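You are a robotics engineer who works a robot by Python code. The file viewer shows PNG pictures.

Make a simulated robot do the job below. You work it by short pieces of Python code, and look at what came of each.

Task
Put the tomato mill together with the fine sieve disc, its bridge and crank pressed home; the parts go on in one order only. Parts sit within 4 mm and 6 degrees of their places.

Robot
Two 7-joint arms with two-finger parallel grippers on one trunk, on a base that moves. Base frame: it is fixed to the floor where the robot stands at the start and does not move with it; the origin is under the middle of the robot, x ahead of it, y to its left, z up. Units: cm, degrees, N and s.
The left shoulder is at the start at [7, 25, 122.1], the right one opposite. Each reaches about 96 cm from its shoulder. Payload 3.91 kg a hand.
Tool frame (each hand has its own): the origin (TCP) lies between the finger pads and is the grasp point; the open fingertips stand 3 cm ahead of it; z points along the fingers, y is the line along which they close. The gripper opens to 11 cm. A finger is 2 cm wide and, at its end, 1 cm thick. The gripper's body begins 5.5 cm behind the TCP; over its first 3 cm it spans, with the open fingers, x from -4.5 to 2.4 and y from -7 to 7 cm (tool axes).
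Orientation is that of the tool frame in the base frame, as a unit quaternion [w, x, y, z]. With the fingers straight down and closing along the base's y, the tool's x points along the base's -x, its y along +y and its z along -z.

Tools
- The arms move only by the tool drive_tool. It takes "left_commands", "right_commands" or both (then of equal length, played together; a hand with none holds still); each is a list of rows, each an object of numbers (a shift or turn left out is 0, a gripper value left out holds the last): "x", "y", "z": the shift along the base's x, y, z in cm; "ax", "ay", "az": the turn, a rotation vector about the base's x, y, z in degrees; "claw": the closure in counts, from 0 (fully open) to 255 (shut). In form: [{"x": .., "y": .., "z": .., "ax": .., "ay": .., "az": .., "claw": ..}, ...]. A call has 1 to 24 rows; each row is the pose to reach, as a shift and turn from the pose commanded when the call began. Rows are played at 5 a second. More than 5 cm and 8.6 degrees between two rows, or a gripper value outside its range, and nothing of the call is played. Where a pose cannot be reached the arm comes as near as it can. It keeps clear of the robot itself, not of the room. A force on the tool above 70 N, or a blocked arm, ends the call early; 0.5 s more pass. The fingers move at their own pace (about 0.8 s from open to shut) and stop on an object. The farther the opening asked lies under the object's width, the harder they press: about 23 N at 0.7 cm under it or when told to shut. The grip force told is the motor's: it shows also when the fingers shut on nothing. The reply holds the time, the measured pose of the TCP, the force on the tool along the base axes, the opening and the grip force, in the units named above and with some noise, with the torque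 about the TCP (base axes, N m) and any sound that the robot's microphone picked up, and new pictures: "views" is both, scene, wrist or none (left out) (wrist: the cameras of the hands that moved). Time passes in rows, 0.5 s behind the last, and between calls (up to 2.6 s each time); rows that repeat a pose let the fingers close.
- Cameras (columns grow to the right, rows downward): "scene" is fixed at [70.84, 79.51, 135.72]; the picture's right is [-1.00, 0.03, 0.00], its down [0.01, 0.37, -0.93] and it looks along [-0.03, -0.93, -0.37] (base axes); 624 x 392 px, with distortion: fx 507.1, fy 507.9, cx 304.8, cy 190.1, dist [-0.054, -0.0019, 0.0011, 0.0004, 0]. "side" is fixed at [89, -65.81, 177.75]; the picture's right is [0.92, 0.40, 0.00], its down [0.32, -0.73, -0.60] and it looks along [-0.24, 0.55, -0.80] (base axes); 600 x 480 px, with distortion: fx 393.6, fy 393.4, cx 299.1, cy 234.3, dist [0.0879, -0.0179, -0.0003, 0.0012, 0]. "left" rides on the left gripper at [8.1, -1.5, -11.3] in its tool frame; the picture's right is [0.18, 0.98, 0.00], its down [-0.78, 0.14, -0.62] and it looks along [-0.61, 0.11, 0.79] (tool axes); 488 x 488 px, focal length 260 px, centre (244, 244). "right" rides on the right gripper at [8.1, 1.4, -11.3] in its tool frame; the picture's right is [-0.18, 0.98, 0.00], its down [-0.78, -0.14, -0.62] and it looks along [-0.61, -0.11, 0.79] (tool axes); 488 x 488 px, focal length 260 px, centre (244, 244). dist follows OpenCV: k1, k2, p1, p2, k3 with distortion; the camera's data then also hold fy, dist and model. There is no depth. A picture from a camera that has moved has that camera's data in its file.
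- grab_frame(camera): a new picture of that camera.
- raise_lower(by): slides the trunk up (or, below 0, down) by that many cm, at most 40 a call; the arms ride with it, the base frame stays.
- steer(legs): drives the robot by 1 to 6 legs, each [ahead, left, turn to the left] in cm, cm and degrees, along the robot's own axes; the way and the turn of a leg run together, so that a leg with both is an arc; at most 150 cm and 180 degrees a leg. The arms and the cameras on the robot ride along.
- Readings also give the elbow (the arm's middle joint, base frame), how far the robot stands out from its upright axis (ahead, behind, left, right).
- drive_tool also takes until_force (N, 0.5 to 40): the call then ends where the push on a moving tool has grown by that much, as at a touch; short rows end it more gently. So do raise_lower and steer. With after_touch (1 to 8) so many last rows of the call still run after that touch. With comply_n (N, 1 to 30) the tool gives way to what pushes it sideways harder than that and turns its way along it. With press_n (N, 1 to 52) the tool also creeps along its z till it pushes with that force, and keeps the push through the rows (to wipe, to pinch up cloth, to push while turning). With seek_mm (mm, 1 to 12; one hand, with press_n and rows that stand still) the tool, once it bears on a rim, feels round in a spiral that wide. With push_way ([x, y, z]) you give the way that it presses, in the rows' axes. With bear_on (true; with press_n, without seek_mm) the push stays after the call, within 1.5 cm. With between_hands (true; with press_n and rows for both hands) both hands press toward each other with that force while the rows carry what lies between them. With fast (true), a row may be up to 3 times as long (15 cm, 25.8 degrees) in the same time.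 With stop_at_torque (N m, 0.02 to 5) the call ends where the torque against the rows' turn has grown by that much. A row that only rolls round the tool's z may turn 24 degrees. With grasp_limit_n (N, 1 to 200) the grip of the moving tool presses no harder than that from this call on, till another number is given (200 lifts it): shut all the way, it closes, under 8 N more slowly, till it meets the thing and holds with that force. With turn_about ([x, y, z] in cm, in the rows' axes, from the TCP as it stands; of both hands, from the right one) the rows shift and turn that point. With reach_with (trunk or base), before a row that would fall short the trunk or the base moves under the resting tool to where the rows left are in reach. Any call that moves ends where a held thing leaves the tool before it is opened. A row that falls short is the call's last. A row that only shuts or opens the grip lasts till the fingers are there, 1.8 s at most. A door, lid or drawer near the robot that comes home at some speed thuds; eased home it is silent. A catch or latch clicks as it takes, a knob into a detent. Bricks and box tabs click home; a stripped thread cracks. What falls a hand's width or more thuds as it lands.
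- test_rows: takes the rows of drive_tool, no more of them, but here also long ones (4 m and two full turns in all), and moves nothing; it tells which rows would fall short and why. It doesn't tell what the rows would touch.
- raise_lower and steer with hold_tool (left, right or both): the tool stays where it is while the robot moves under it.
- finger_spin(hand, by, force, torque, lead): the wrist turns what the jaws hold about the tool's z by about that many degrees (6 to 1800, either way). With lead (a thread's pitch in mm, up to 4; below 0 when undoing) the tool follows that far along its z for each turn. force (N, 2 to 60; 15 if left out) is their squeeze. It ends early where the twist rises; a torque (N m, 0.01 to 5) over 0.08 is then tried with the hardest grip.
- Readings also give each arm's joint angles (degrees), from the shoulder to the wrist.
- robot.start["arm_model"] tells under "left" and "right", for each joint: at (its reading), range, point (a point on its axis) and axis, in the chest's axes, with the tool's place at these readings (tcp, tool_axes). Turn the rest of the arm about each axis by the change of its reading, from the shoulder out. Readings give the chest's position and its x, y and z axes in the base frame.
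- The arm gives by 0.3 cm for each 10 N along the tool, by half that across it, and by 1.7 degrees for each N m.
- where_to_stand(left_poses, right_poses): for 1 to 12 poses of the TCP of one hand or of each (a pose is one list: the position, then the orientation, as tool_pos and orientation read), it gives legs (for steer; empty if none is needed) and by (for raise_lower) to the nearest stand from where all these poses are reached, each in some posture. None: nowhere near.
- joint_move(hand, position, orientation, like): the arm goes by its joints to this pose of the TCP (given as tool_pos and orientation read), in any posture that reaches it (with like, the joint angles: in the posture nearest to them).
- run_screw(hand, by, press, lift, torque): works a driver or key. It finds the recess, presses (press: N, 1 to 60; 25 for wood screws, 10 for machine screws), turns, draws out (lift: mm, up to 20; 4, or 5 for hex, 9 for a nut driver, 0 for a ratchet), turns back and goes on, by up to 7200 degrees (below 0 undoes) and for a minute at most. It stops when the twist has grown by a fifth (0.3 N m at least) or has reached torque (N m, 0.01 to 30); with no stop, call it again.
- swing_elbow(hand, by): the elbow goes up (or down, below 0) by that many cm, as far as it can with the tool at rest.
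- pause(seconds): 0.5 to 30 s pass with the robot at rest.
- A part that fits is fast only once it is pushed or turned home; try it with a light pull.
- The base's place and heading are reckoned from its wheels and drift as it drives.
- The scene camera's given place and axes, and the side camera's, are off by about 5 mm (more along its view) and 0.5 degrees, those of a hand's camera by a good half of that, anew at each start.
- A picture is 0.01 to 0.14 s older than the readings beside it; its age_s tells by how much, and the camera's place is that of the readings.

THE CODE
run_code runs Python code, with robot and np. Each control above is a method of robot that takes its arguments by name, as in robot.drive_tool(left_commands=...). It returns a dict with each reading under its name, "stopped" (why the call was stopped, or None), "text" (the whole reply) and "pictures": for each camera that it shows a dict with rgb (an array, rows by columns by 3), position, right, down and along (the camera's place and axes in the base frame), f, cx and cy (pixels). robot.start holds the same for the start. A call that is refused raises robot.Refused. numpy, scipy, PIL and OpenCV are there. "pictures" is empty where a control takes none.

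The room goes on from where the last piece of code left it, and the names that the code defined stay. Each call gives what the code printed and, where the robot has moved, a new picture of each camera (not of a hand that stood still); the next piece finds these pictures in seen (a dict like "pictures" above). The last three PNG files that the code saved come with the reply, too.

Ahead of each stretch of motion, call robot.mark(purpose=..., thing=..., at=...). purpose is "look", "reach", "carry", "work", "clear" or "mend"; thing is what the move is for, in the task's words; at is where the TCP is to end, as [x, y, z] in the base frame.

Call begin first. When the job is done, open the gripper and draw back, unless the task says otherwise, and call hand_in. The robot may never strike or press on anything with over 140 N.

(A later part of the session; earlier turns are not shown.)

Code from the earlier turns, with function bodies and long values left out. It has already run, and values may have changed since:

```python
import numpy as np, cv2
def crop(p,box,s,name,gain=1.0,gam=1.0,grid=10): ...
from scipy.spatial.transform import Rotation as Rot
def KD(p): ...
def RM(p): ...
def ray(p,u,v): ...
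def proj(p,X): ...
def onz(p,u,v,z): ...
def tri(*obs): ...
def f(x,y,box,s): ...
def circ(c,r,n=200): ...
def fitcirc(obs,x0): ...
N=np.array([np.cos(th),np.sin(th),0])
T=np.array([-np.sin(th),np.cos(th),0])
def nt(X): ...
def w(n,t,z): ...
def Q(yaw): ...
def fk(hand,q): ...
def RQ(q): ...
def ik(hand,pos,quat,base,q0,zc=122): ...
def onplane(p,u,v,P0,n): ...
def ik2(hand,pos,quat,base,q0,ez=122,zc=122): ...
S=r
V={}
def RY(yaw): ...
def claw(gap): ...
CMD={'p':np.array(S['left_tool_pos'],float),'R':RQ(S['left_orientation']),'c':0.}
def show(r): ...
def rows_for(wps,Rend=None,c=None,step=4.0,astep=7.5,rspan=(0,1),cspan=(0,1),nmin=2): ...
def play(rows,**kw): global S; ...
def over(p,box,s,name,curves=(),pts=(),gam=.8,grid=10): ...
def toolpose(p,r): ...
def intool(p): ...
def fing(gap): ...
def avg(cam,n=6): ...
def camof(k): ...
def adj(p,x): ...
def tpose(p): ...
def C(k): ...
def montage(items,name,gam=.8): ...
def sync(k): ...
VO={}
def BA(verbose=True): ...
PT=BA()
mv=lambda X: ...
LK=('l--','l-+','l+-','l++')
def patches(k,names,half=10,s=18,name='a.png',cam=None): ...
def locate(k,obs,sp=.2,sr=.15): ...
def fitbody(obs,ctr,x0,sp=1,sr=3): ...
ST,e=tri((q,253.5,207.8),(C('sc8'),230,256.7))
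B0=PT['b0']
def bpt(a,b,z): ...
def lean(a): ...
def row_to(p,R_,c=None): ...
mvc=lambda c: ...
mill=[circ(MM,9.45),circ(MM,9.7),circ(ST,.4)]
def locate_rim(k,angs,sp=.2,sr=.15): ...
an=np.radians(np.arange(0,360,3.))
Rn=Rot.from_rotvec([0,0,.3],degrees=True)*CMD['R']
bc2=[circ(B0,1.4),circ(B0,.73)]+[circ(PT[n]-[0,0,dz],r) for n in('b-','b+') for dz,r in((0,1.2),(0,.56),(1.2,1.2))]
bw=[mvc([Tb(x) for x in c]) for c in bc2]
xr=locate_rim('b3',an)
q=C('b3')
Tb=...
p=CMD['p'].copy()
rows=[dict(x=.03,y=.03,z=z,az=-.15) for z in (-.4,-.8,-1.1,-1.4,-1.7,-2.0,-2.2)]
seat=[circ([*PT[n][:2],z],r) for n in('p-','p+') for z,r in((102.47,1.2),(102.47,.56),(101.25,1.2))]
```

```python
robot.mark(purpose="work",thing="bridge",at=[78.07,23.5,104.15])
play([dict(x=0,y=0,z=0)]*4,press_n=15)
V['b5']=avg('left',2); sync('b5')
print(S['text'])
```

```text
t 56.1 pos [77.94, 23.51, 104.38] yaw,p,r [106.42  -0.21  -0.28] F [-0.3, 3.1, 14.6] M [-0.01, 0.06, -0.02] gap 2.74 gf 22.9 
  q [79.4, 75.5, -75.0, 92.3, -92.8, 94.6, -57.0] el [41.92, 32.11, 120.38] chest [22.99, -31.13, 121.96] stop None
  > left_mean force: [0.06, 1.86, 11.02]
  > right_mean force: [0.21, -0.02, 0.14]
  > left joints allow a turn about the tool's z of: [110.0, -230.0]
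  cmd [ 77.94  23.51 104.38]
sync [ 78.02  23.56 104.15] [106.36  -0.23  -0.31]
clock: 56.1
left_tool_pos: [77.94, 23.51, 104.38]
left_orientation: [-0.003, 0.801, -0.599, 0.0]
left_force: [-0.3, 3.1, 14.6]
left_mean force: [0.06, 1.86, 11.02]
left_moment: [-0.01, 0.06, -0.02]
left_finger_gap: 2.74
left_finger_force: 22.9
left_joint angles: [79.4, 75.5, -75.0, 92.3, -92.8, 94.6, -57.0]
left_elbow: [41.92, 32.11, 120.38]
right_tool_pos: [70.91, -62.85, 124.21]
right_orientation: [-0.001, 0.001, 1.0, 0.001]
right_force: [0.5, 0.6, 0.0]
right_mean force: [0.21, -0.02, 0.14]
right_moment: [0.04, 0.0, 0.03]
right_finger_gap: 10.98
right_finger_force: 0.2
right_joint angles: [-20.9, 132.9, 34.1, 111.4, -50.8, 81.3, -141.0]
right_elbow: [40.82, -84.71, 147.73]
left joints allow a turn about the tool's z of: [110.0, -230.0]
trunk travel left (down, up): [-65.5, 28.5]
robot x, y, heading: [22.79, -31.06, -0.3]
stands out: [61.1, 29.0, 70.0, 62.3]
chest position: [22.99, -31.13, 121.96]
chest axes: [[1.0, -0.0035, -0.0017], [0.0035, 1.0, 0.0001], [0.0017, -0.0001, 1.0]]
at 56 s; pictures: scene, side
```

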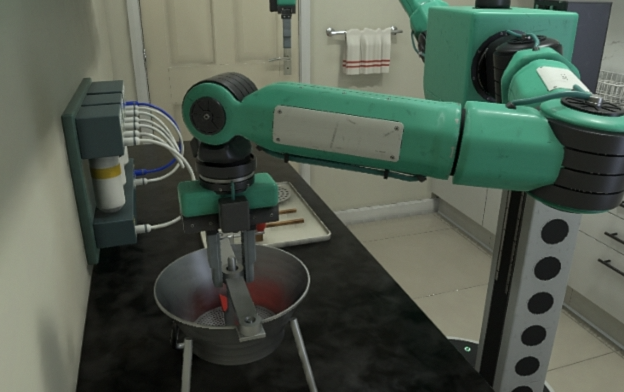

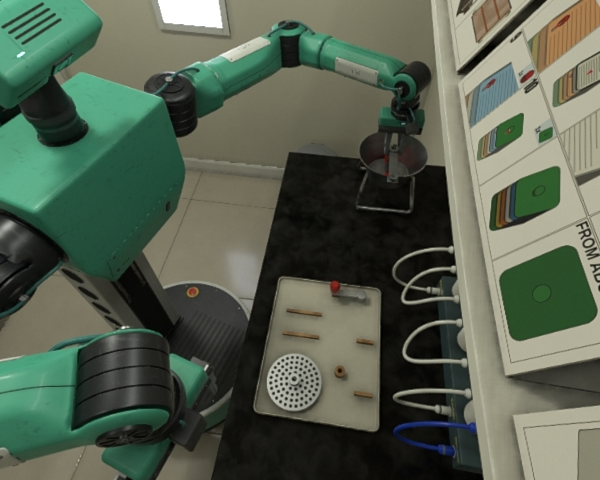

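```python
robot.mark(purpose="work",thing="bridge",at=[78.05,23.5,104.2])
play([dict(x=0,y=0,z=0)]*4,press_n=4,push_way=[0,0,1])
V['b6']=avg('left',3); sync('b6'); V['sc14']=avg('scene',4)
montage([(C('sc14'),(228,290,270,345),14,seat,[PT['p+']]),(C('sc14'),(205,222,250,285),12,seat,[ST])],'b.png')
K=PT['ch']
kn,e=tri((C('sc'),259.3,214.2),(C('sd'),334.6,283.2)); print(kn,e,np.degrees(np.arctan2(*(K-kn)[1::-1])),np.linalg.norm((K-kn)[:2]))
kc=[circ(K,1.15),circ(K-[0,0,2.4],1.15)]
q=C('p0'); q['position']=q['position']+VO['p0']
montage([(q,(385,130,488,240),7,kc),(C('p1'),(385,150,488,270),7,kc)],'a.png',gam=1)
```

```text
t 57.4 pos [78.07, 23.5, 104.92] yaw,p,r [ 1.0635e+02 -9.0000e-02  7.0000e-02] F [-0.6, 0.2, -0.5] M [0.01, 0.04, -0.01] gap 2.74 gf 23.0 
  q [79.9, 75.4, -74.5, 92.4, -92.5, 95.7, -57.0] el [41.59, 32.06, 120.65] chest [23.22, -31.1, 121.97] stop None
  > left_mean force: [-0.99, 0.41, -0.18]
  > right_mean force: [-0.09, 0.01, 0.19]
  > left joints allow a turn about the tool's z of: [110.0, -230.0]
  > heard: pop
  cmd [ 78.07  23.5  104.92]
sync [ 78.04  23.4  104.67] [ 1.0627e+02 -1.0000e-02  2.0000e-02]
[ 77.14 -17.87  91.46] [[0.2, -0.0], [0.2, 0.1]] 14.88860619203128 7.02743763194519
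at 57 s; pictures: scene, left, side, b.png, a.png
```

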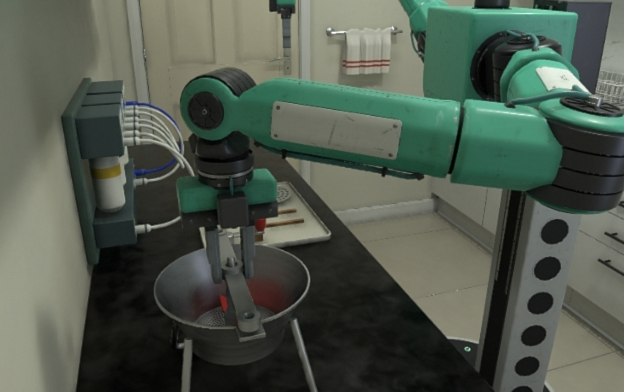

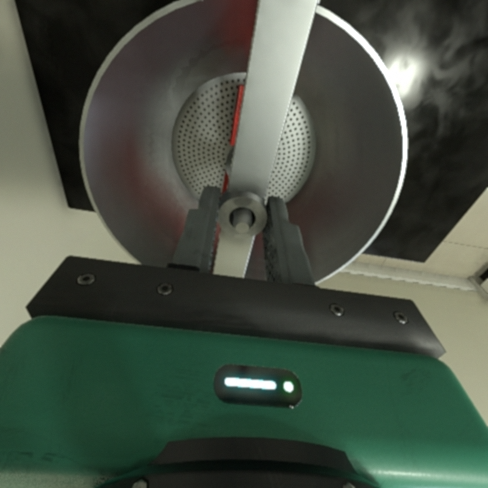

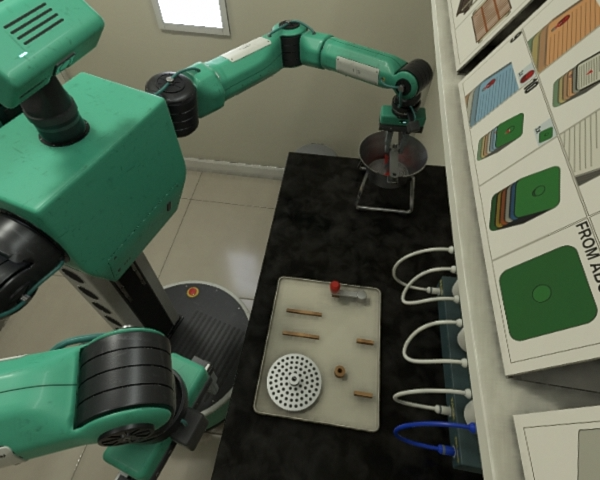

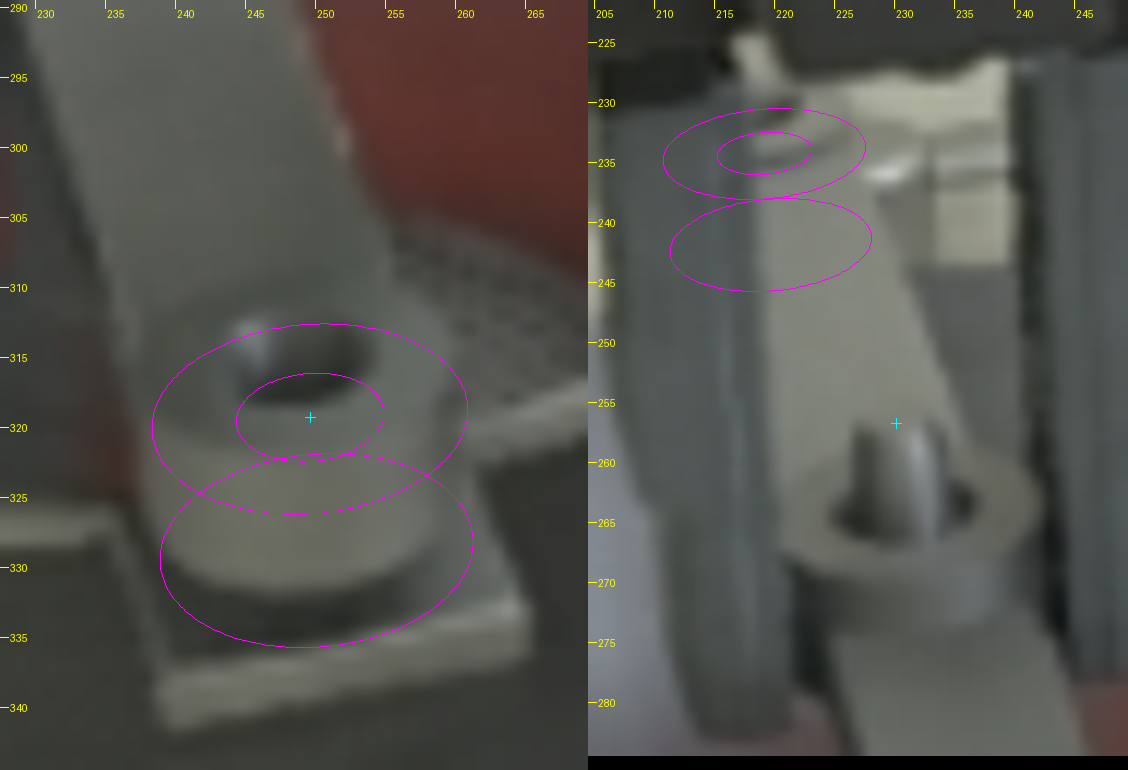

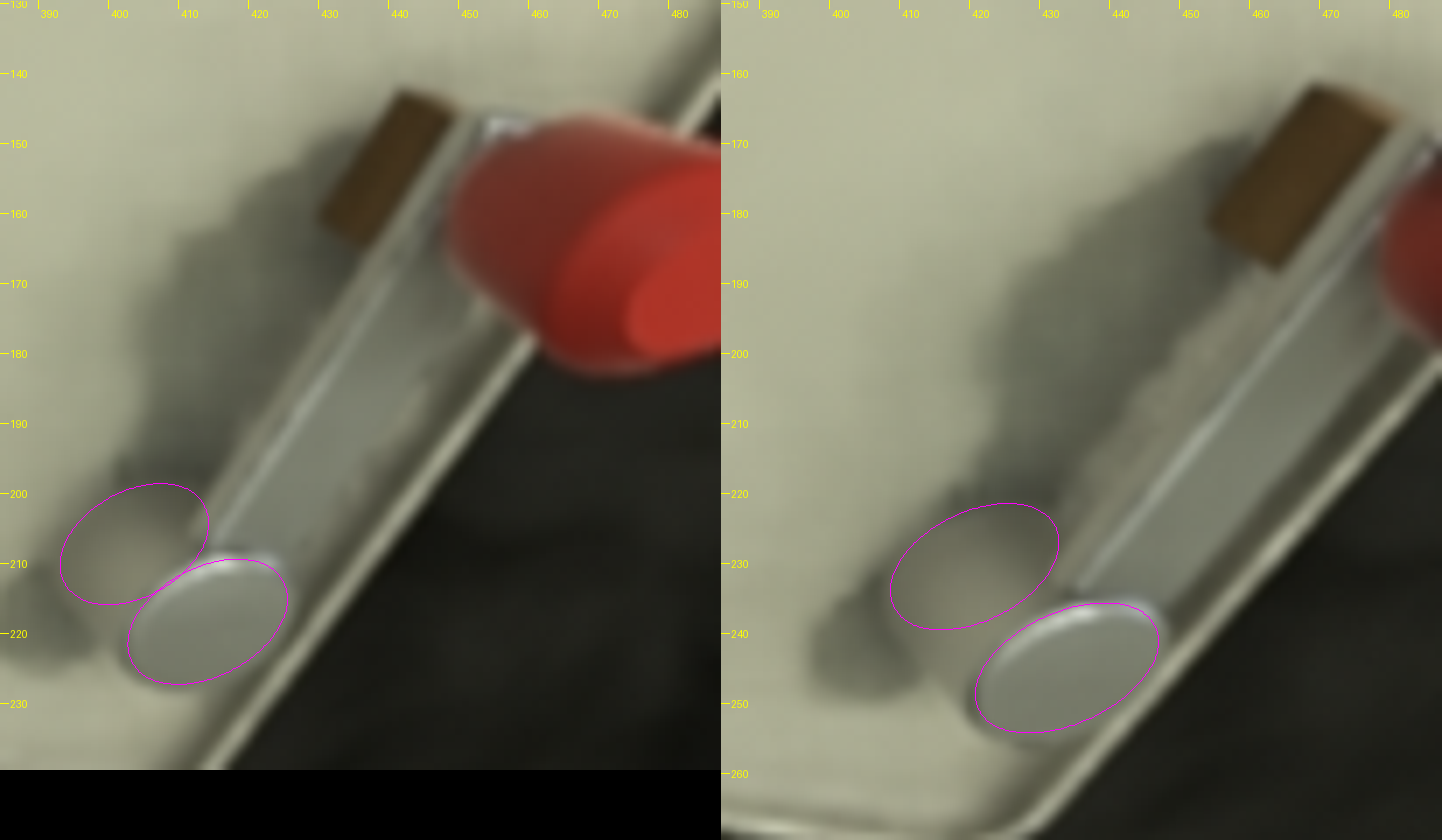

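```python
robot.mark(purpose="mend",thing="bridge",at=[78.05,23.5,104.2])
rows=[dict(x=-.03,y=.06,z=z) for z in (.5,1.0,1.5,1.2,.8,.4,0,-.3,-.6,-.9,-1.1)]
play(rows,until_force=8)
V['b7']=avg('left',3); sync('b7'); V['sc15']=avg('scene',4)
montage([(C('sc15'),(228,290,270,345),14,seat,[PT['p+']]),(C('sc15'),(205,222,250,285),12,seat,[ST])],'b.png')
```

```text
t 60.2 pos [78.0, 23.53, 104.29] yaw,p,r [ 1.0635e+02 -1.6000e-01 -2.0000e-02] F [-1.5, 0.5, -3.7] M [0.01, 0.0, 0.01] gap 2.74 gf 22.9 
  q [79.0, 75.4, -74.2, 92.5, -92.9, 95.1, -56.9] el [41.7, 32.0, 120.06] chest [23.19, -31.09, 121.96] stop stopped in row 11 (left hand): the force on the tool changed by as much as was asked; the commanded pose now lies on the row's line, as far along as the tool got
  > left joints allow a turn about the tool's z of: [110.0, -230.0]
  > heard: snap
  > stopped in row 11 (left hand): the force on the tool changed by as much as was asked; the commanded pose now lies on the row's line, as far along as the tool got
  cmd [ 78.    23.53 104.29]
sync [ 77.95  23.51 104.14] [106.35  -0.27  -0.14]
at 60 s; pictures: scene, left, side, b.png
```

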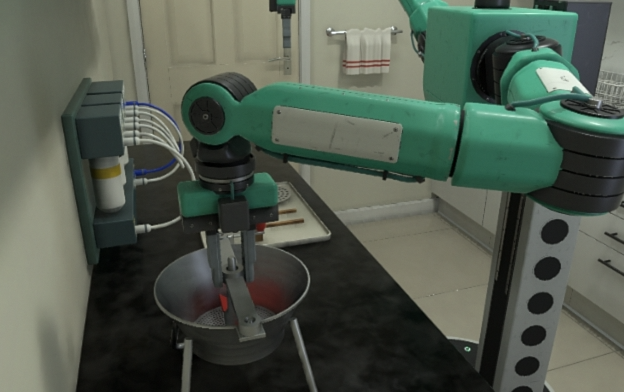

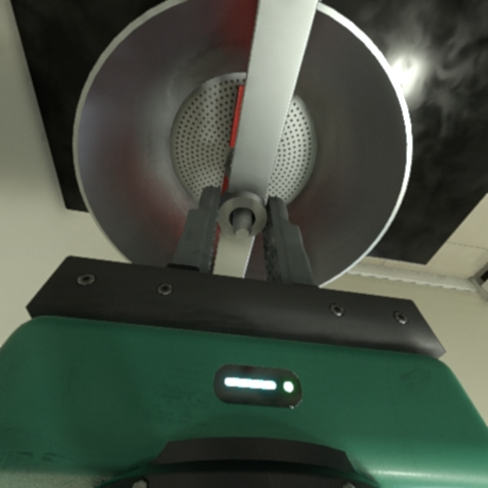

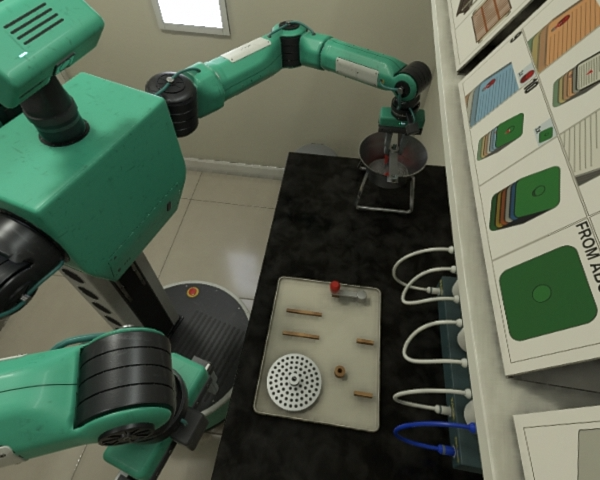

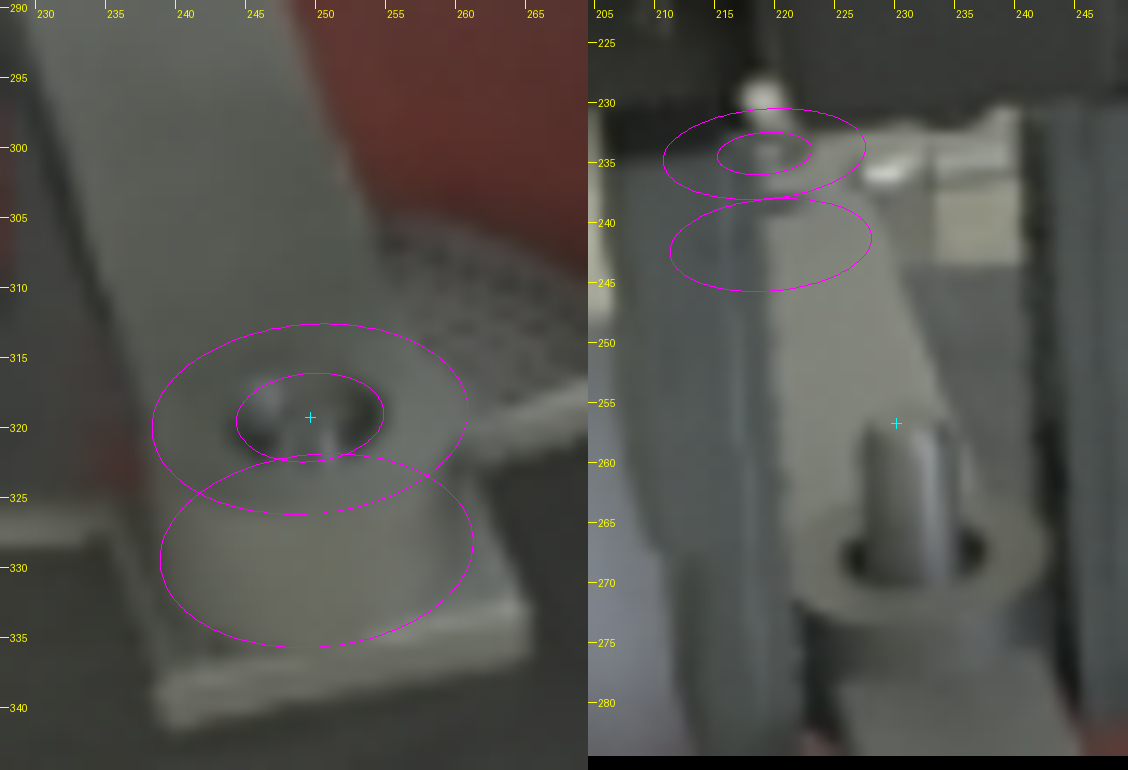

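```python
robot.mark(purpose="work",thing="bridge",at=[77.95,23.51,104.17])
play([dict(x=0,y=0,z=.03)]*3)
V['b8']=avg('left',2); sync('b8')
```

```text
t 60.8 pos [78.0, 23.53, 104.29] yaw,p,r [ 1.0635e+02 -1.6000e-01 -2.0000e-02] F [-2.4, 1.0, -3.2] M [0.03, -0.01, 0.03] gap 2.74 gf 22.9 
  q [79.0, 75.4, -74.2, 92.6, -92.9, 95.1, -56.9] el [41.7, 32.0, 120.06] chest [23.19, -31.08, 121.97] stop None
  > left_mean force: [-2.22, 0.55, -3.1]
  > right_mean force: [0.15, -0.32, -0.13]
  > left joints allow a turn about the tool's z of: [110.0, -230.0]
  cmd [ 77.95  23.51 104.17]
sync [ 77.95  23.51 104.14] [106.35  -0.27  -0.14]
at 61 s; pictures: scene, side
```

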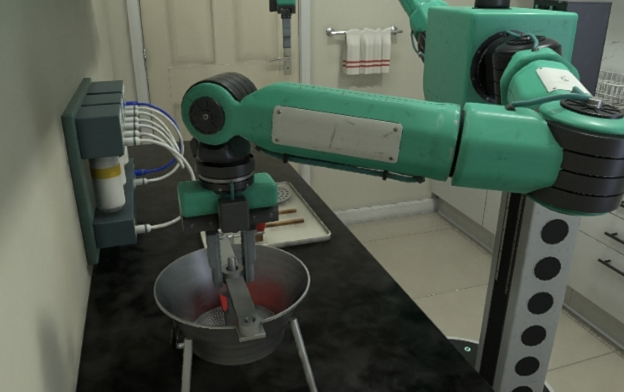

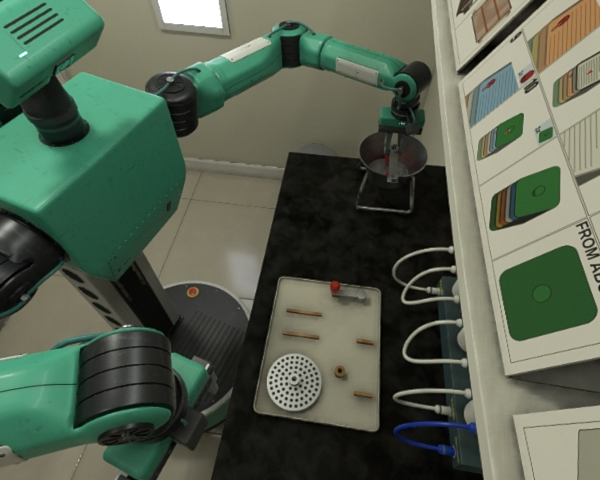

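```python
print('rim',nt(onz(C('sd'),361,286.8,86.3)),'hub',nt(K))
p=CMD['p'].copy()
robot.mark(purpose="clear",thing="bridge",at=(p+[0,0,4.8]).tolist())
rows=[dict(x=0,y=0,z=-.08,claw=claw(4.2))]+[dict(x=0,y=0,z=z) for z in (1.2,3.0,4.8)]
play(rows)
V['b9']=avg('left',6); sync('b9'); V['sc16']=avg('scene',6); V['sd16']=avg('side',6)
assert 'pop' not in S['text']
robot.mark(purpose="reach",thing="crank",at=[float(K[0]),float(K[1]),89.25])
rows=rows_for([w(76.5,-13,108.6),w(74.3,-29,102),w(75.3,-37.5,95.5),[K[0]-.25,K[1]-.05,92.5]],RY(15),claw(3.6),step=4.4,astep=8.2,rspan=(0,.92))
print(len(rows),robot.test_rows(left_commands=rows)['text'])
play(rows)
V['k0']=avg('left',6); sync('k0'); V['sc17']=avg('scene',4); V['sd17']=avg('side',4)
over(C('k0'),(150,0,350,280),3.6,'a.png',kc,[kn],grid=20)
over(C('b9'),(100,0,400,280),3.6,'b.png',mill+seat,grid=20)
montage([(V['sc17'],(170,120,280,260),6),(V['sd17'],(320,230,420,330),8)],'c.png')
```

```text
rim [ 76.4 -35.3  86.3] hub [ 76.4 -38.3  87.9]
t 62.4 pos [77.89, 23.47, 109.27] yaw,p,r [ 1.0626e+02  7.0000e-02 -4.8000e-01] F [-1.0, -0.1, -0.2] M [-0.01, -0.01, -0.01] gap 4.24 gf 0.0 
  q [82.7, 75.1, -71.3, 92.3, -91.9, 101.1, -56.8] el [42.19, 31.87, 120.92] chest [23.19, -31.12, 121.97] stop None
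  > left joints allow a turn about the tool's z of: [110.0, -230.0]
  cmd [ 77.95  23.51 108.94]
sync [ 77.85  23.58 109.05] [106.35   0.    -0.5 ]
16 every row is in reach
t 66.7 pos [83.83, -16.04, 92.69] yaw,p,r [ 1.482e+01 -1.000e-02  1.100e-01] F [0.5, 0.0, -0.1] M [0.02, 0.01, -0.01] gap 3.62 gf 0.0 
  q [74.4, 34.5, -82.9, 94.1, -103.1, 88.9, -106.0] el [62.81, 14.61, 113.08] chest [23.09, -31.23, 121.95] stop None
  > left joints allow a turn about the tool's z of: [60.0, -290.0]
  cmd [ 83.68 -16.11  92.5 ]
sync [ 84.   -16.06  92.6 ] [14.96 -0.03 -0.13]
at 67 s; pictures: scene, left, side, a.png, b.png, c.png
```

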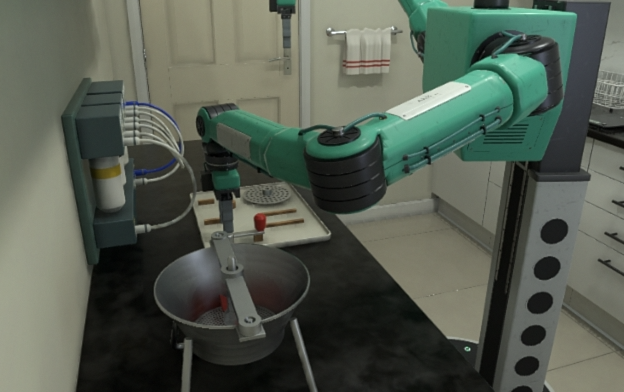

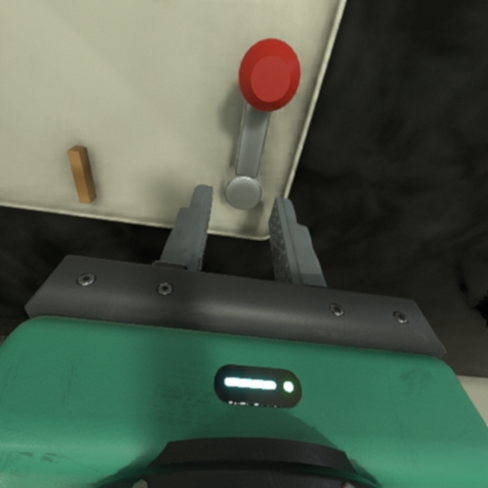

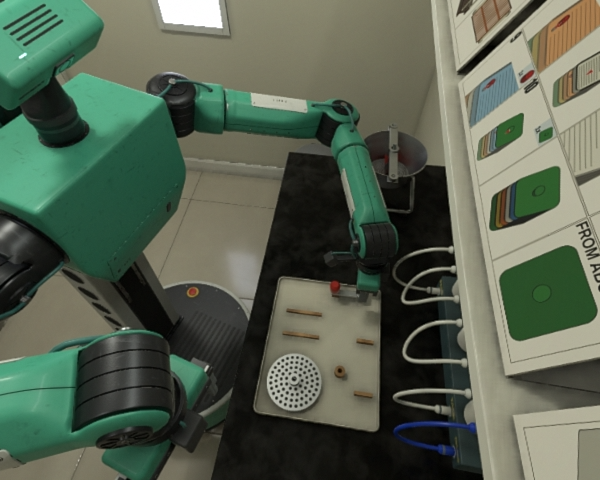

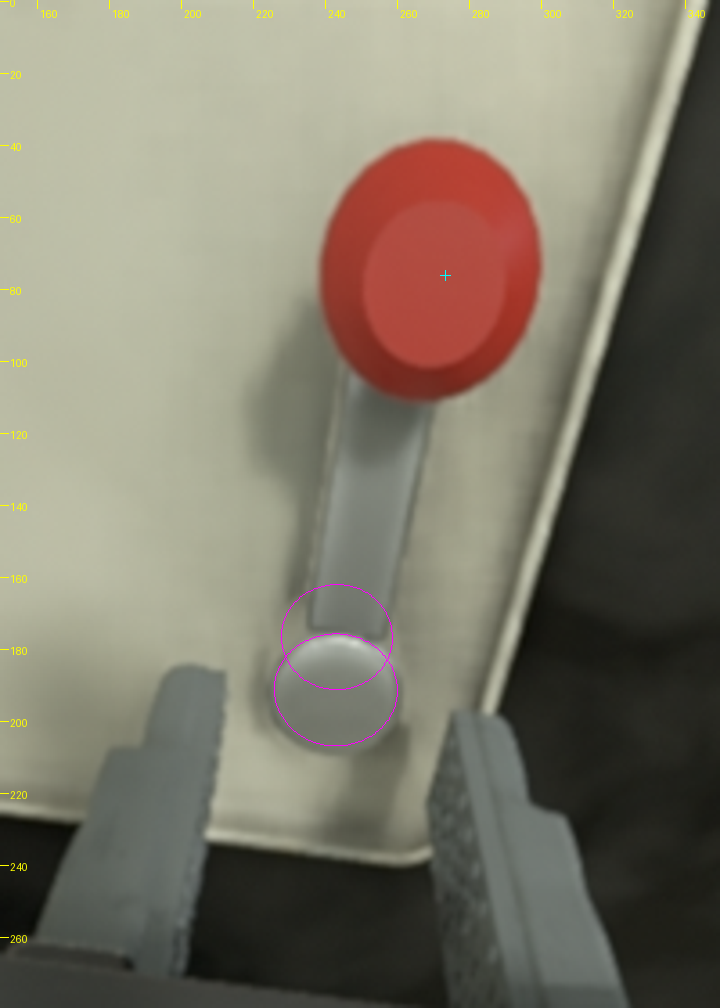

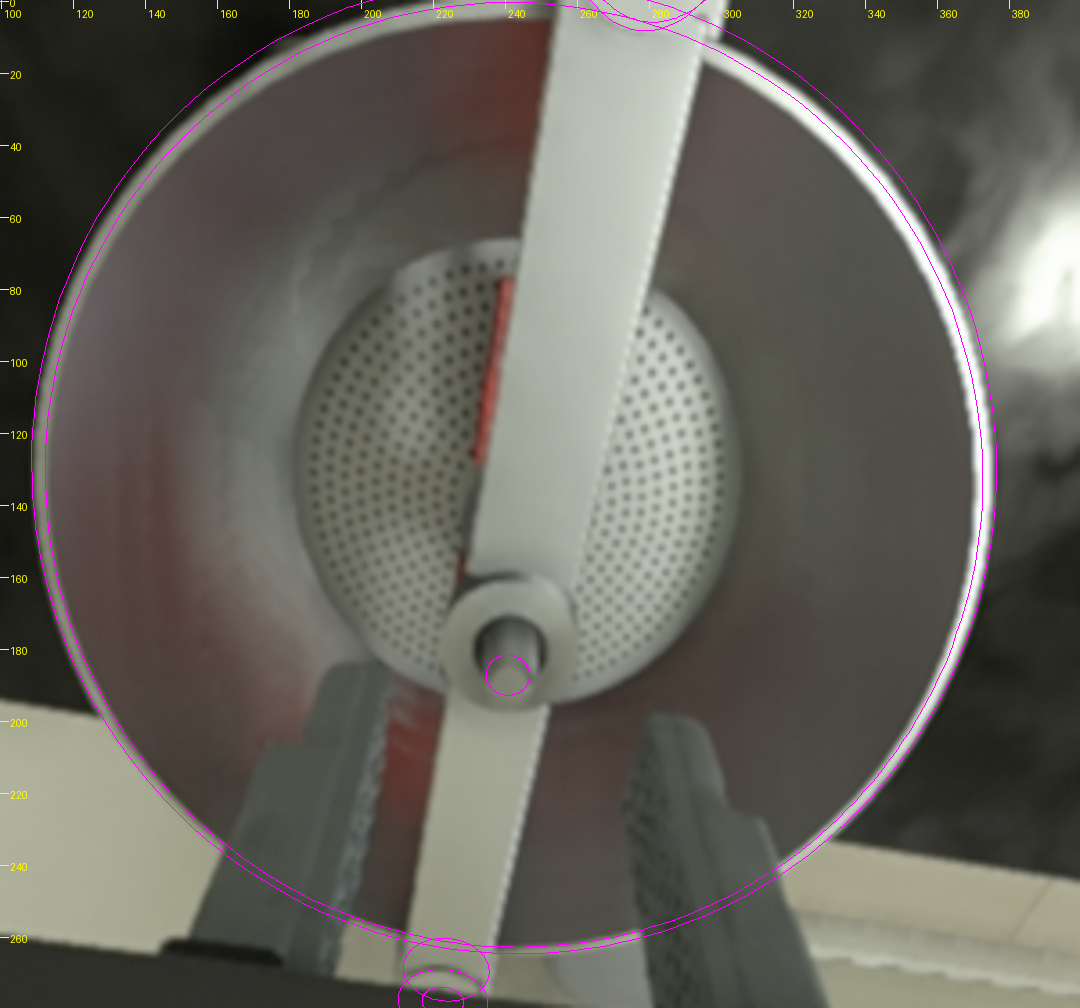

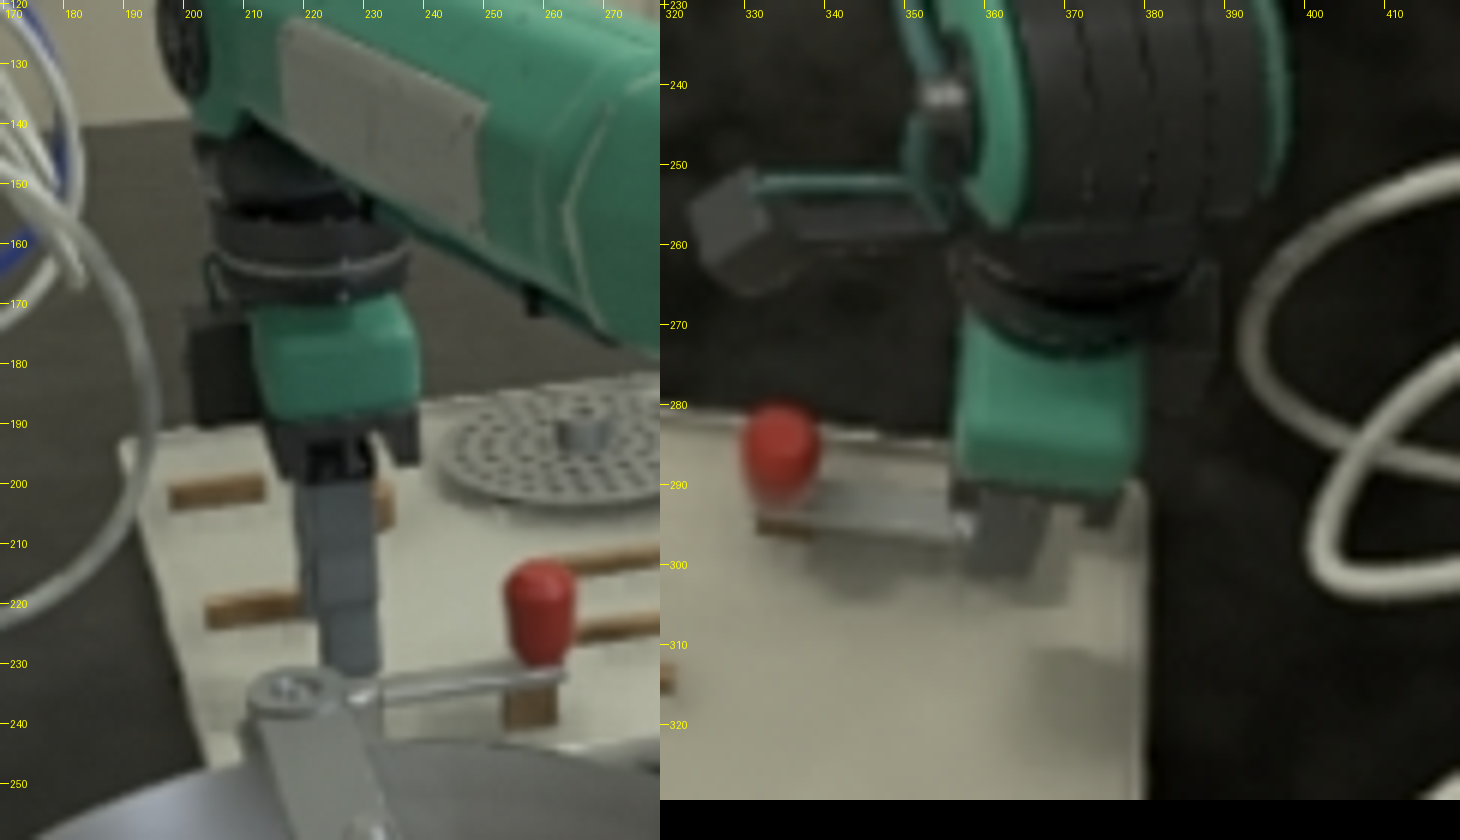

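```python
kk=onz(C('k0'),243.3,192.3,87.86); print(kk)
g=[float(kk[0]-.05),float(kk[1]),89.25]
robot.mark(purpose="reach",thing="crank",at=g)
rows=rows_for([g],RY(15),claw(3.3),step=1.6)
rows.append({**rows[-1],'claw':255})
play(rows)
V['k1']=avg('left',6); sync('k1')
over(C('k1'),(150,0,350,280),3.6,'a.png',kc,[kn],grid=20)
xr=locate_rim('b9',an)
q=C('b9'); q['position']=q['position']-[xr[1],xr[2]-.05,0]
ST2,e=tri((q,240.7,189.3),(C('sc16'),231.3,257)); print(ST2,e)
montage([(C('sc16'),(212,245,250,285),14,[circ(ST2,.4)]),(q,(220,165,262,205),14,[circ(ST2,.4)])],'b.png')
```

```text
[ 83.95278695 -16.01792317  87.86      ]
t 68.2 pos [83.72, -16.02, 89.29] yaw,p,r [14.82  0.07  0.36] F [0.6, -0.2, -0.1] M [0.0, 0.0, -0.01] gap 2.51 gf 22.4 
  q [71.9, 33.9, -84.3, 92.6, -105.3, 86.4, -106.5] el [62.69, 14.61, 111.57] chest [23.09, -31.22, 121.95] stop None
  > left joints allow a turn about the tool's z of: [60.0, -290.0]
  cmd [ 83.9  -16.02  89.25]
sync [ 83.96 -16.    89.11] [14.87  0.05  0.36]
b9 n 74 r,dx,dy [ 9.387e+00 -1.000e-03  1.030e-01] med res 0.007
[ 78.07  23.31 104.41] [[0.5, 0.1], [-0.3, 0.1]]
at 68 s; pictures: scene, left, side, a.png, b.png
```

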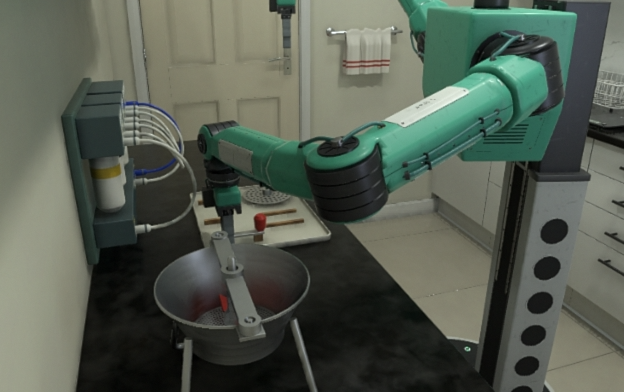

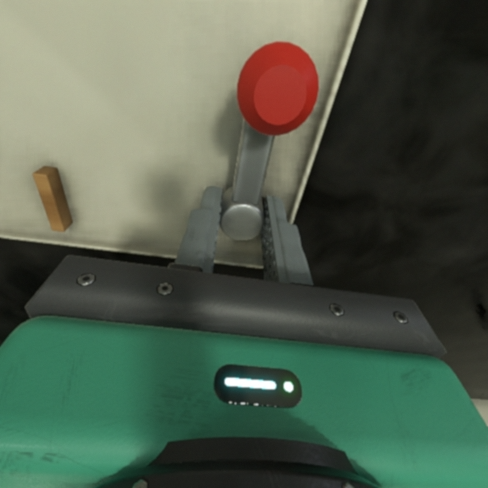

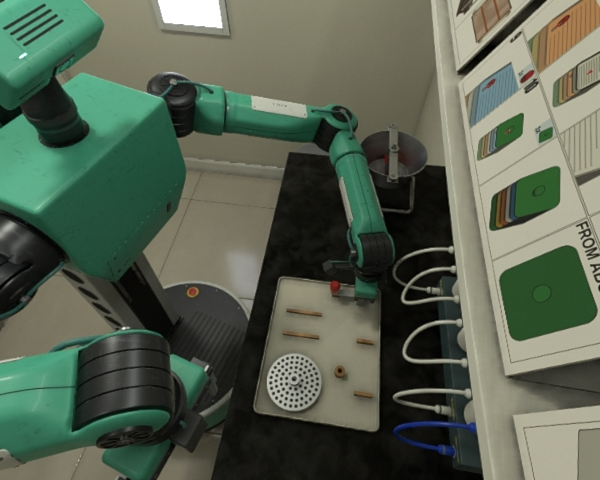

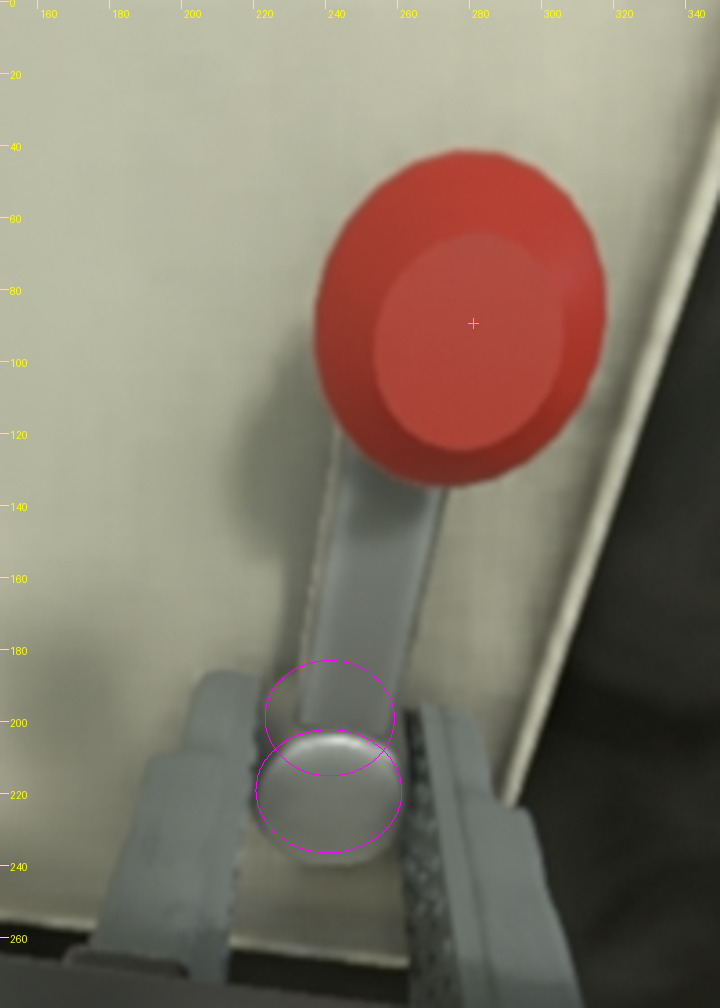

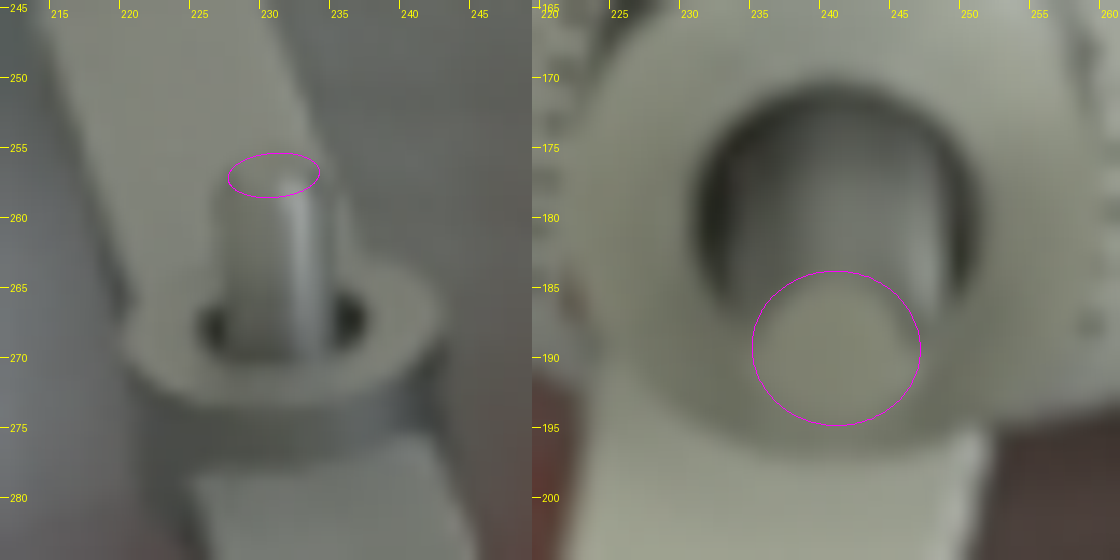

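```python
p=CMD['p'].copy()
robot.mark(purpose="carry",thing="crank",at=[78.08,23.38,106.7])
rows=rows_for([p-.5*N+[0,0,3],w(74.8,-34,99),w(75.5,-21,108.5),w(80,-6,110),[78.08,23.35,108.8]],RY(15.5),None,step=4.2,rspan=(.1,.9))
print(len(rows),robot.test_rows(left_commands=rows)['text'])
print([nt(p+[x['x'],x['y'],x['z']]).tolist() for x in rows])
play(rows)
V['k2']=avg('left',6); sync('k2'); V['sc18']=avg('scene',6); V['sd18']=avg('side',6)
p0,R0=tpose(V['k2']); p1,R1=tpose(V['k1'])
kc=[circ(K,1.25),circ(K-[0,0,2.4],1.25)]
over(C('k2'),(60,0,430,280),3.2,'a.png',[mvc(c) for c in kc]+[circ(ST2,.4)],[PT[k] for k in LK+('p-','p+')],grid=20)
montage([(C('sc18'),(210,205,300,285),9,[mvc(c) for c in kc],[ST2,mv(kn)]),(C('sd18'),(360,110,420,160),12,[mvc(c) for c in kc],[ST2,mv(kn)])],'b.png')
patches('k2',LK,name='c.png')
```

```text
17 every row is in reach
[[76.2, -38.3, 90.7], [75.8, -38.2, 92.8], [75.4, -37.2, 95.1], [75.0, -35.3, 97.5], [74.7, -33.2, 99.9], [74.6, -30.7, 102.5], [74.6, -27.7, 105.1], [74.8, -24.4, 107.2], [75.5, -21.2, 108.5], [76.4, -17.8, 109.0], [77.5, -14.3, 109.5], [78.6, -10.9, 109.8], [79.5, -7.7, 110.0], [80.3, -4.9, 110.0], [80.8, -2.4, 109.6], [81.2, -0.4, 109.2], [81.5, 1.2, 108.8]]
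t 72.6 pos [77.98, 23.22, 109.09] yaw,p,r [15.29 -0.13  0.1 ] F [-0.3, 0.1, -1.0] M [0.01, -0.07, -0.01] gap 2.51 gf 23.1 
  q [83.4, 74.8, -72.4, 92.2, -91.6, 101.1, -147.5] el [42.01, 31.62, 121.09] chest [22.91, -31.07, 121.83] stop None
  > left joints allow a turn about the tool's z of: [20.0, -320.0]
  cmd [ 78.08  23.35 108.8 ]
sync [ 78.04  23.25 108.88] [15.27 -0.08  0.19]
l-- [ 76.6 129.4]
l-+ [ 85.  168.6]
l+- [394.3 183.5]
l++ [377.8 213.6]
at 73 s; pictures: scene, left, side, a.png, b.png, c.png
```

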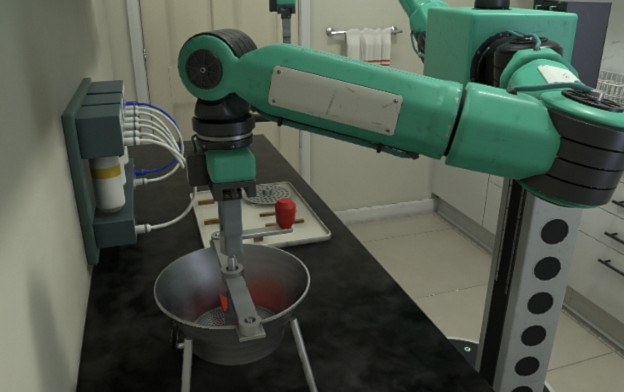

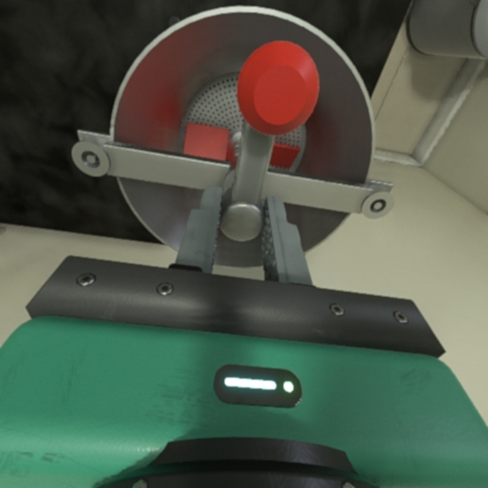

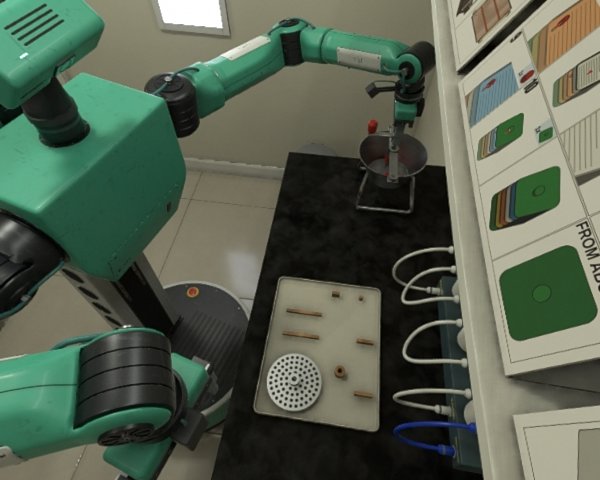

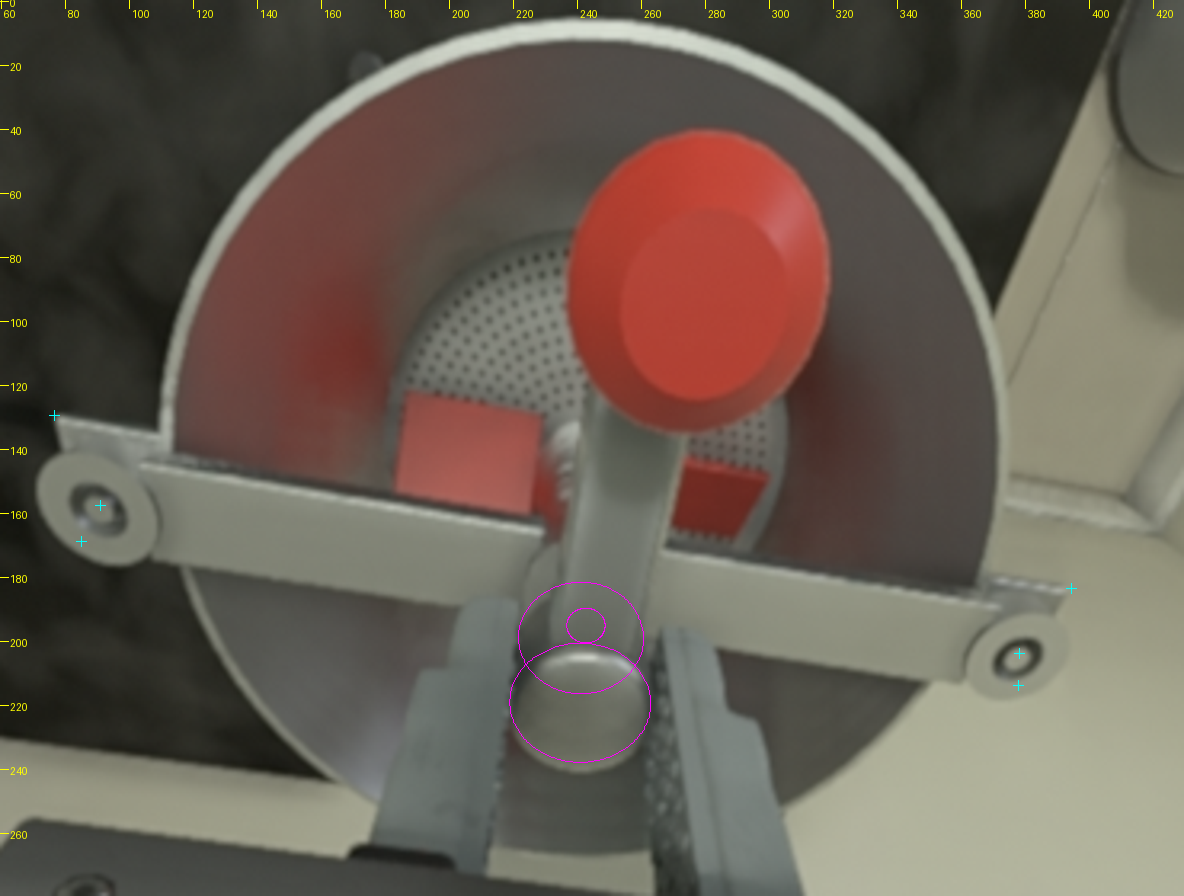

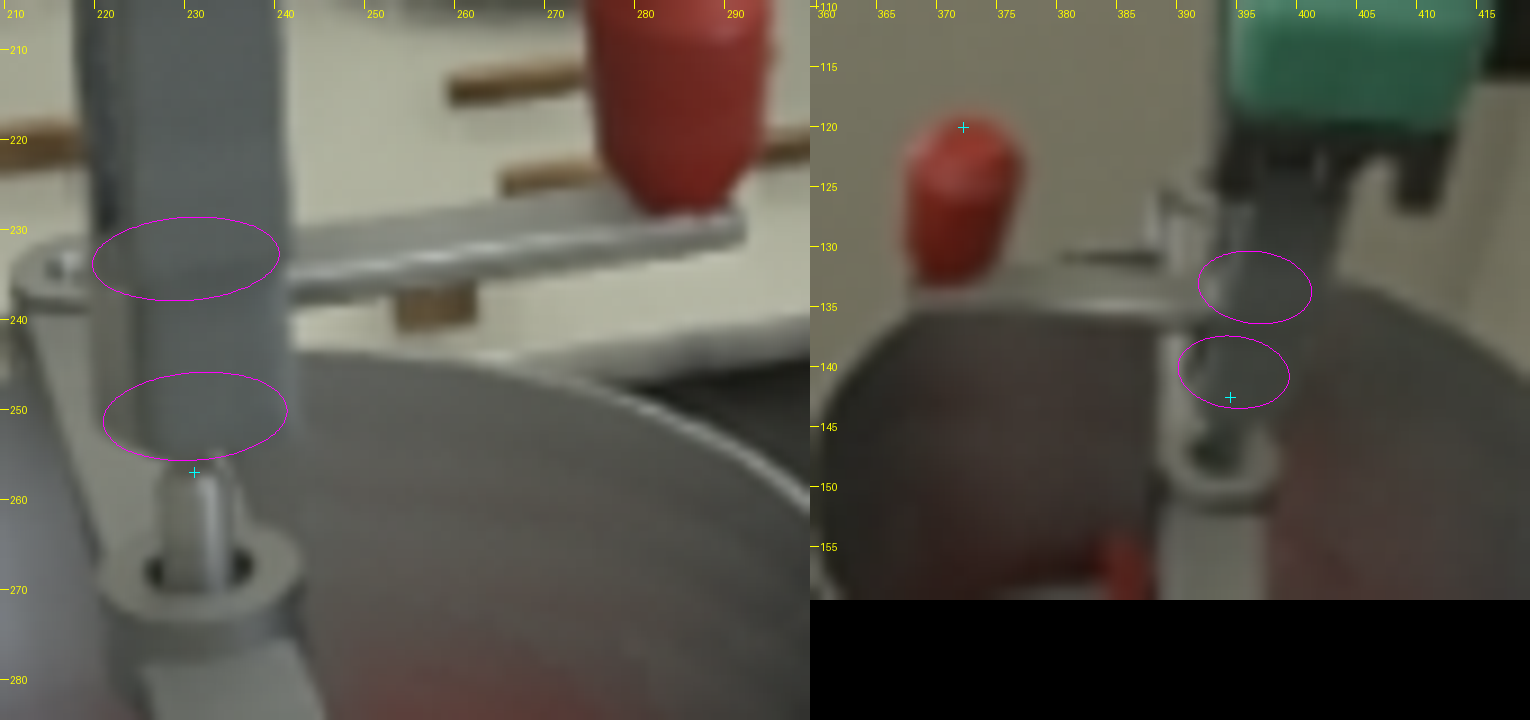

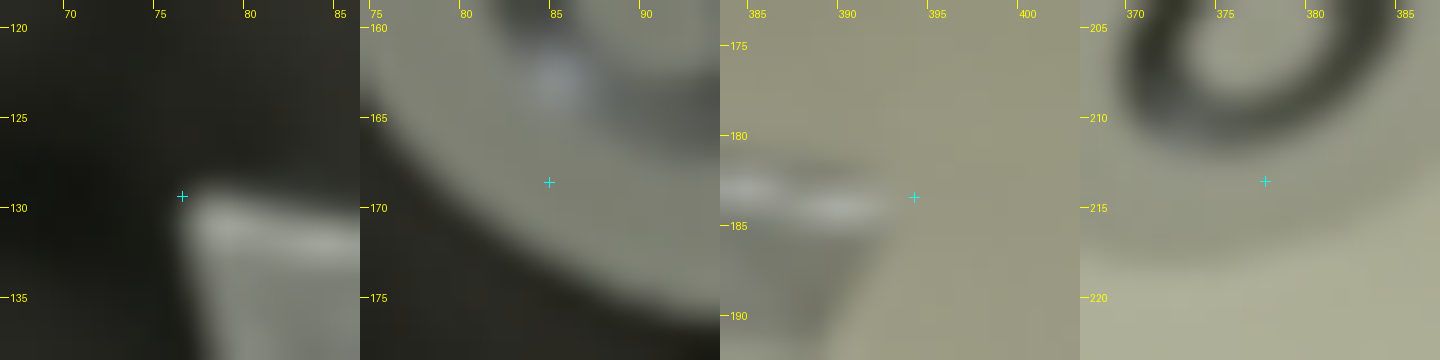

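```python
xr=locate_rim('k2',an)
q,pt,Rt=locate('k2',[('l--',(76.2,130.2)),('l+-',(393.8,184.3)),('p-',(90.7,158.7)),('p+',(377.5,204.8))])
zt=pt[2]-1.27
hub=onz(q,241,221.3,zt); print(pt,hub,ST2)
print((onz(q,90.5,158.7,102.47)+onz(q,377.3,204.8,102.47))/2)
hb=hub-[0,0,2.4]
montage([(q,(212,190,272,250),10,[circ(hub,1.2)]),(C('sc18'),(210,225,250,275),14,[circ(hub,1.25),circ(hb,1.25),circ(ST2,.4)])],'a.png')
```

```text
k2 n 71 r,dx,dy [9.45  0.059 0.018] med res 0.008
view offset [-0.07  0.   -0.04  0.01 -0.    0.02] res [ 0.   0.2  0.1  0.1 -0.1 -0.2 -0.  -0.2]
[ 77.97525295  23.25107076 108.83850583] [ 78.02845191  23.23504909 107.56850583] [ 78.07  23.31 104.41]
[ 78.04148204  23.29768819 102.47      ]
at 73 s; pictures: a.png
```

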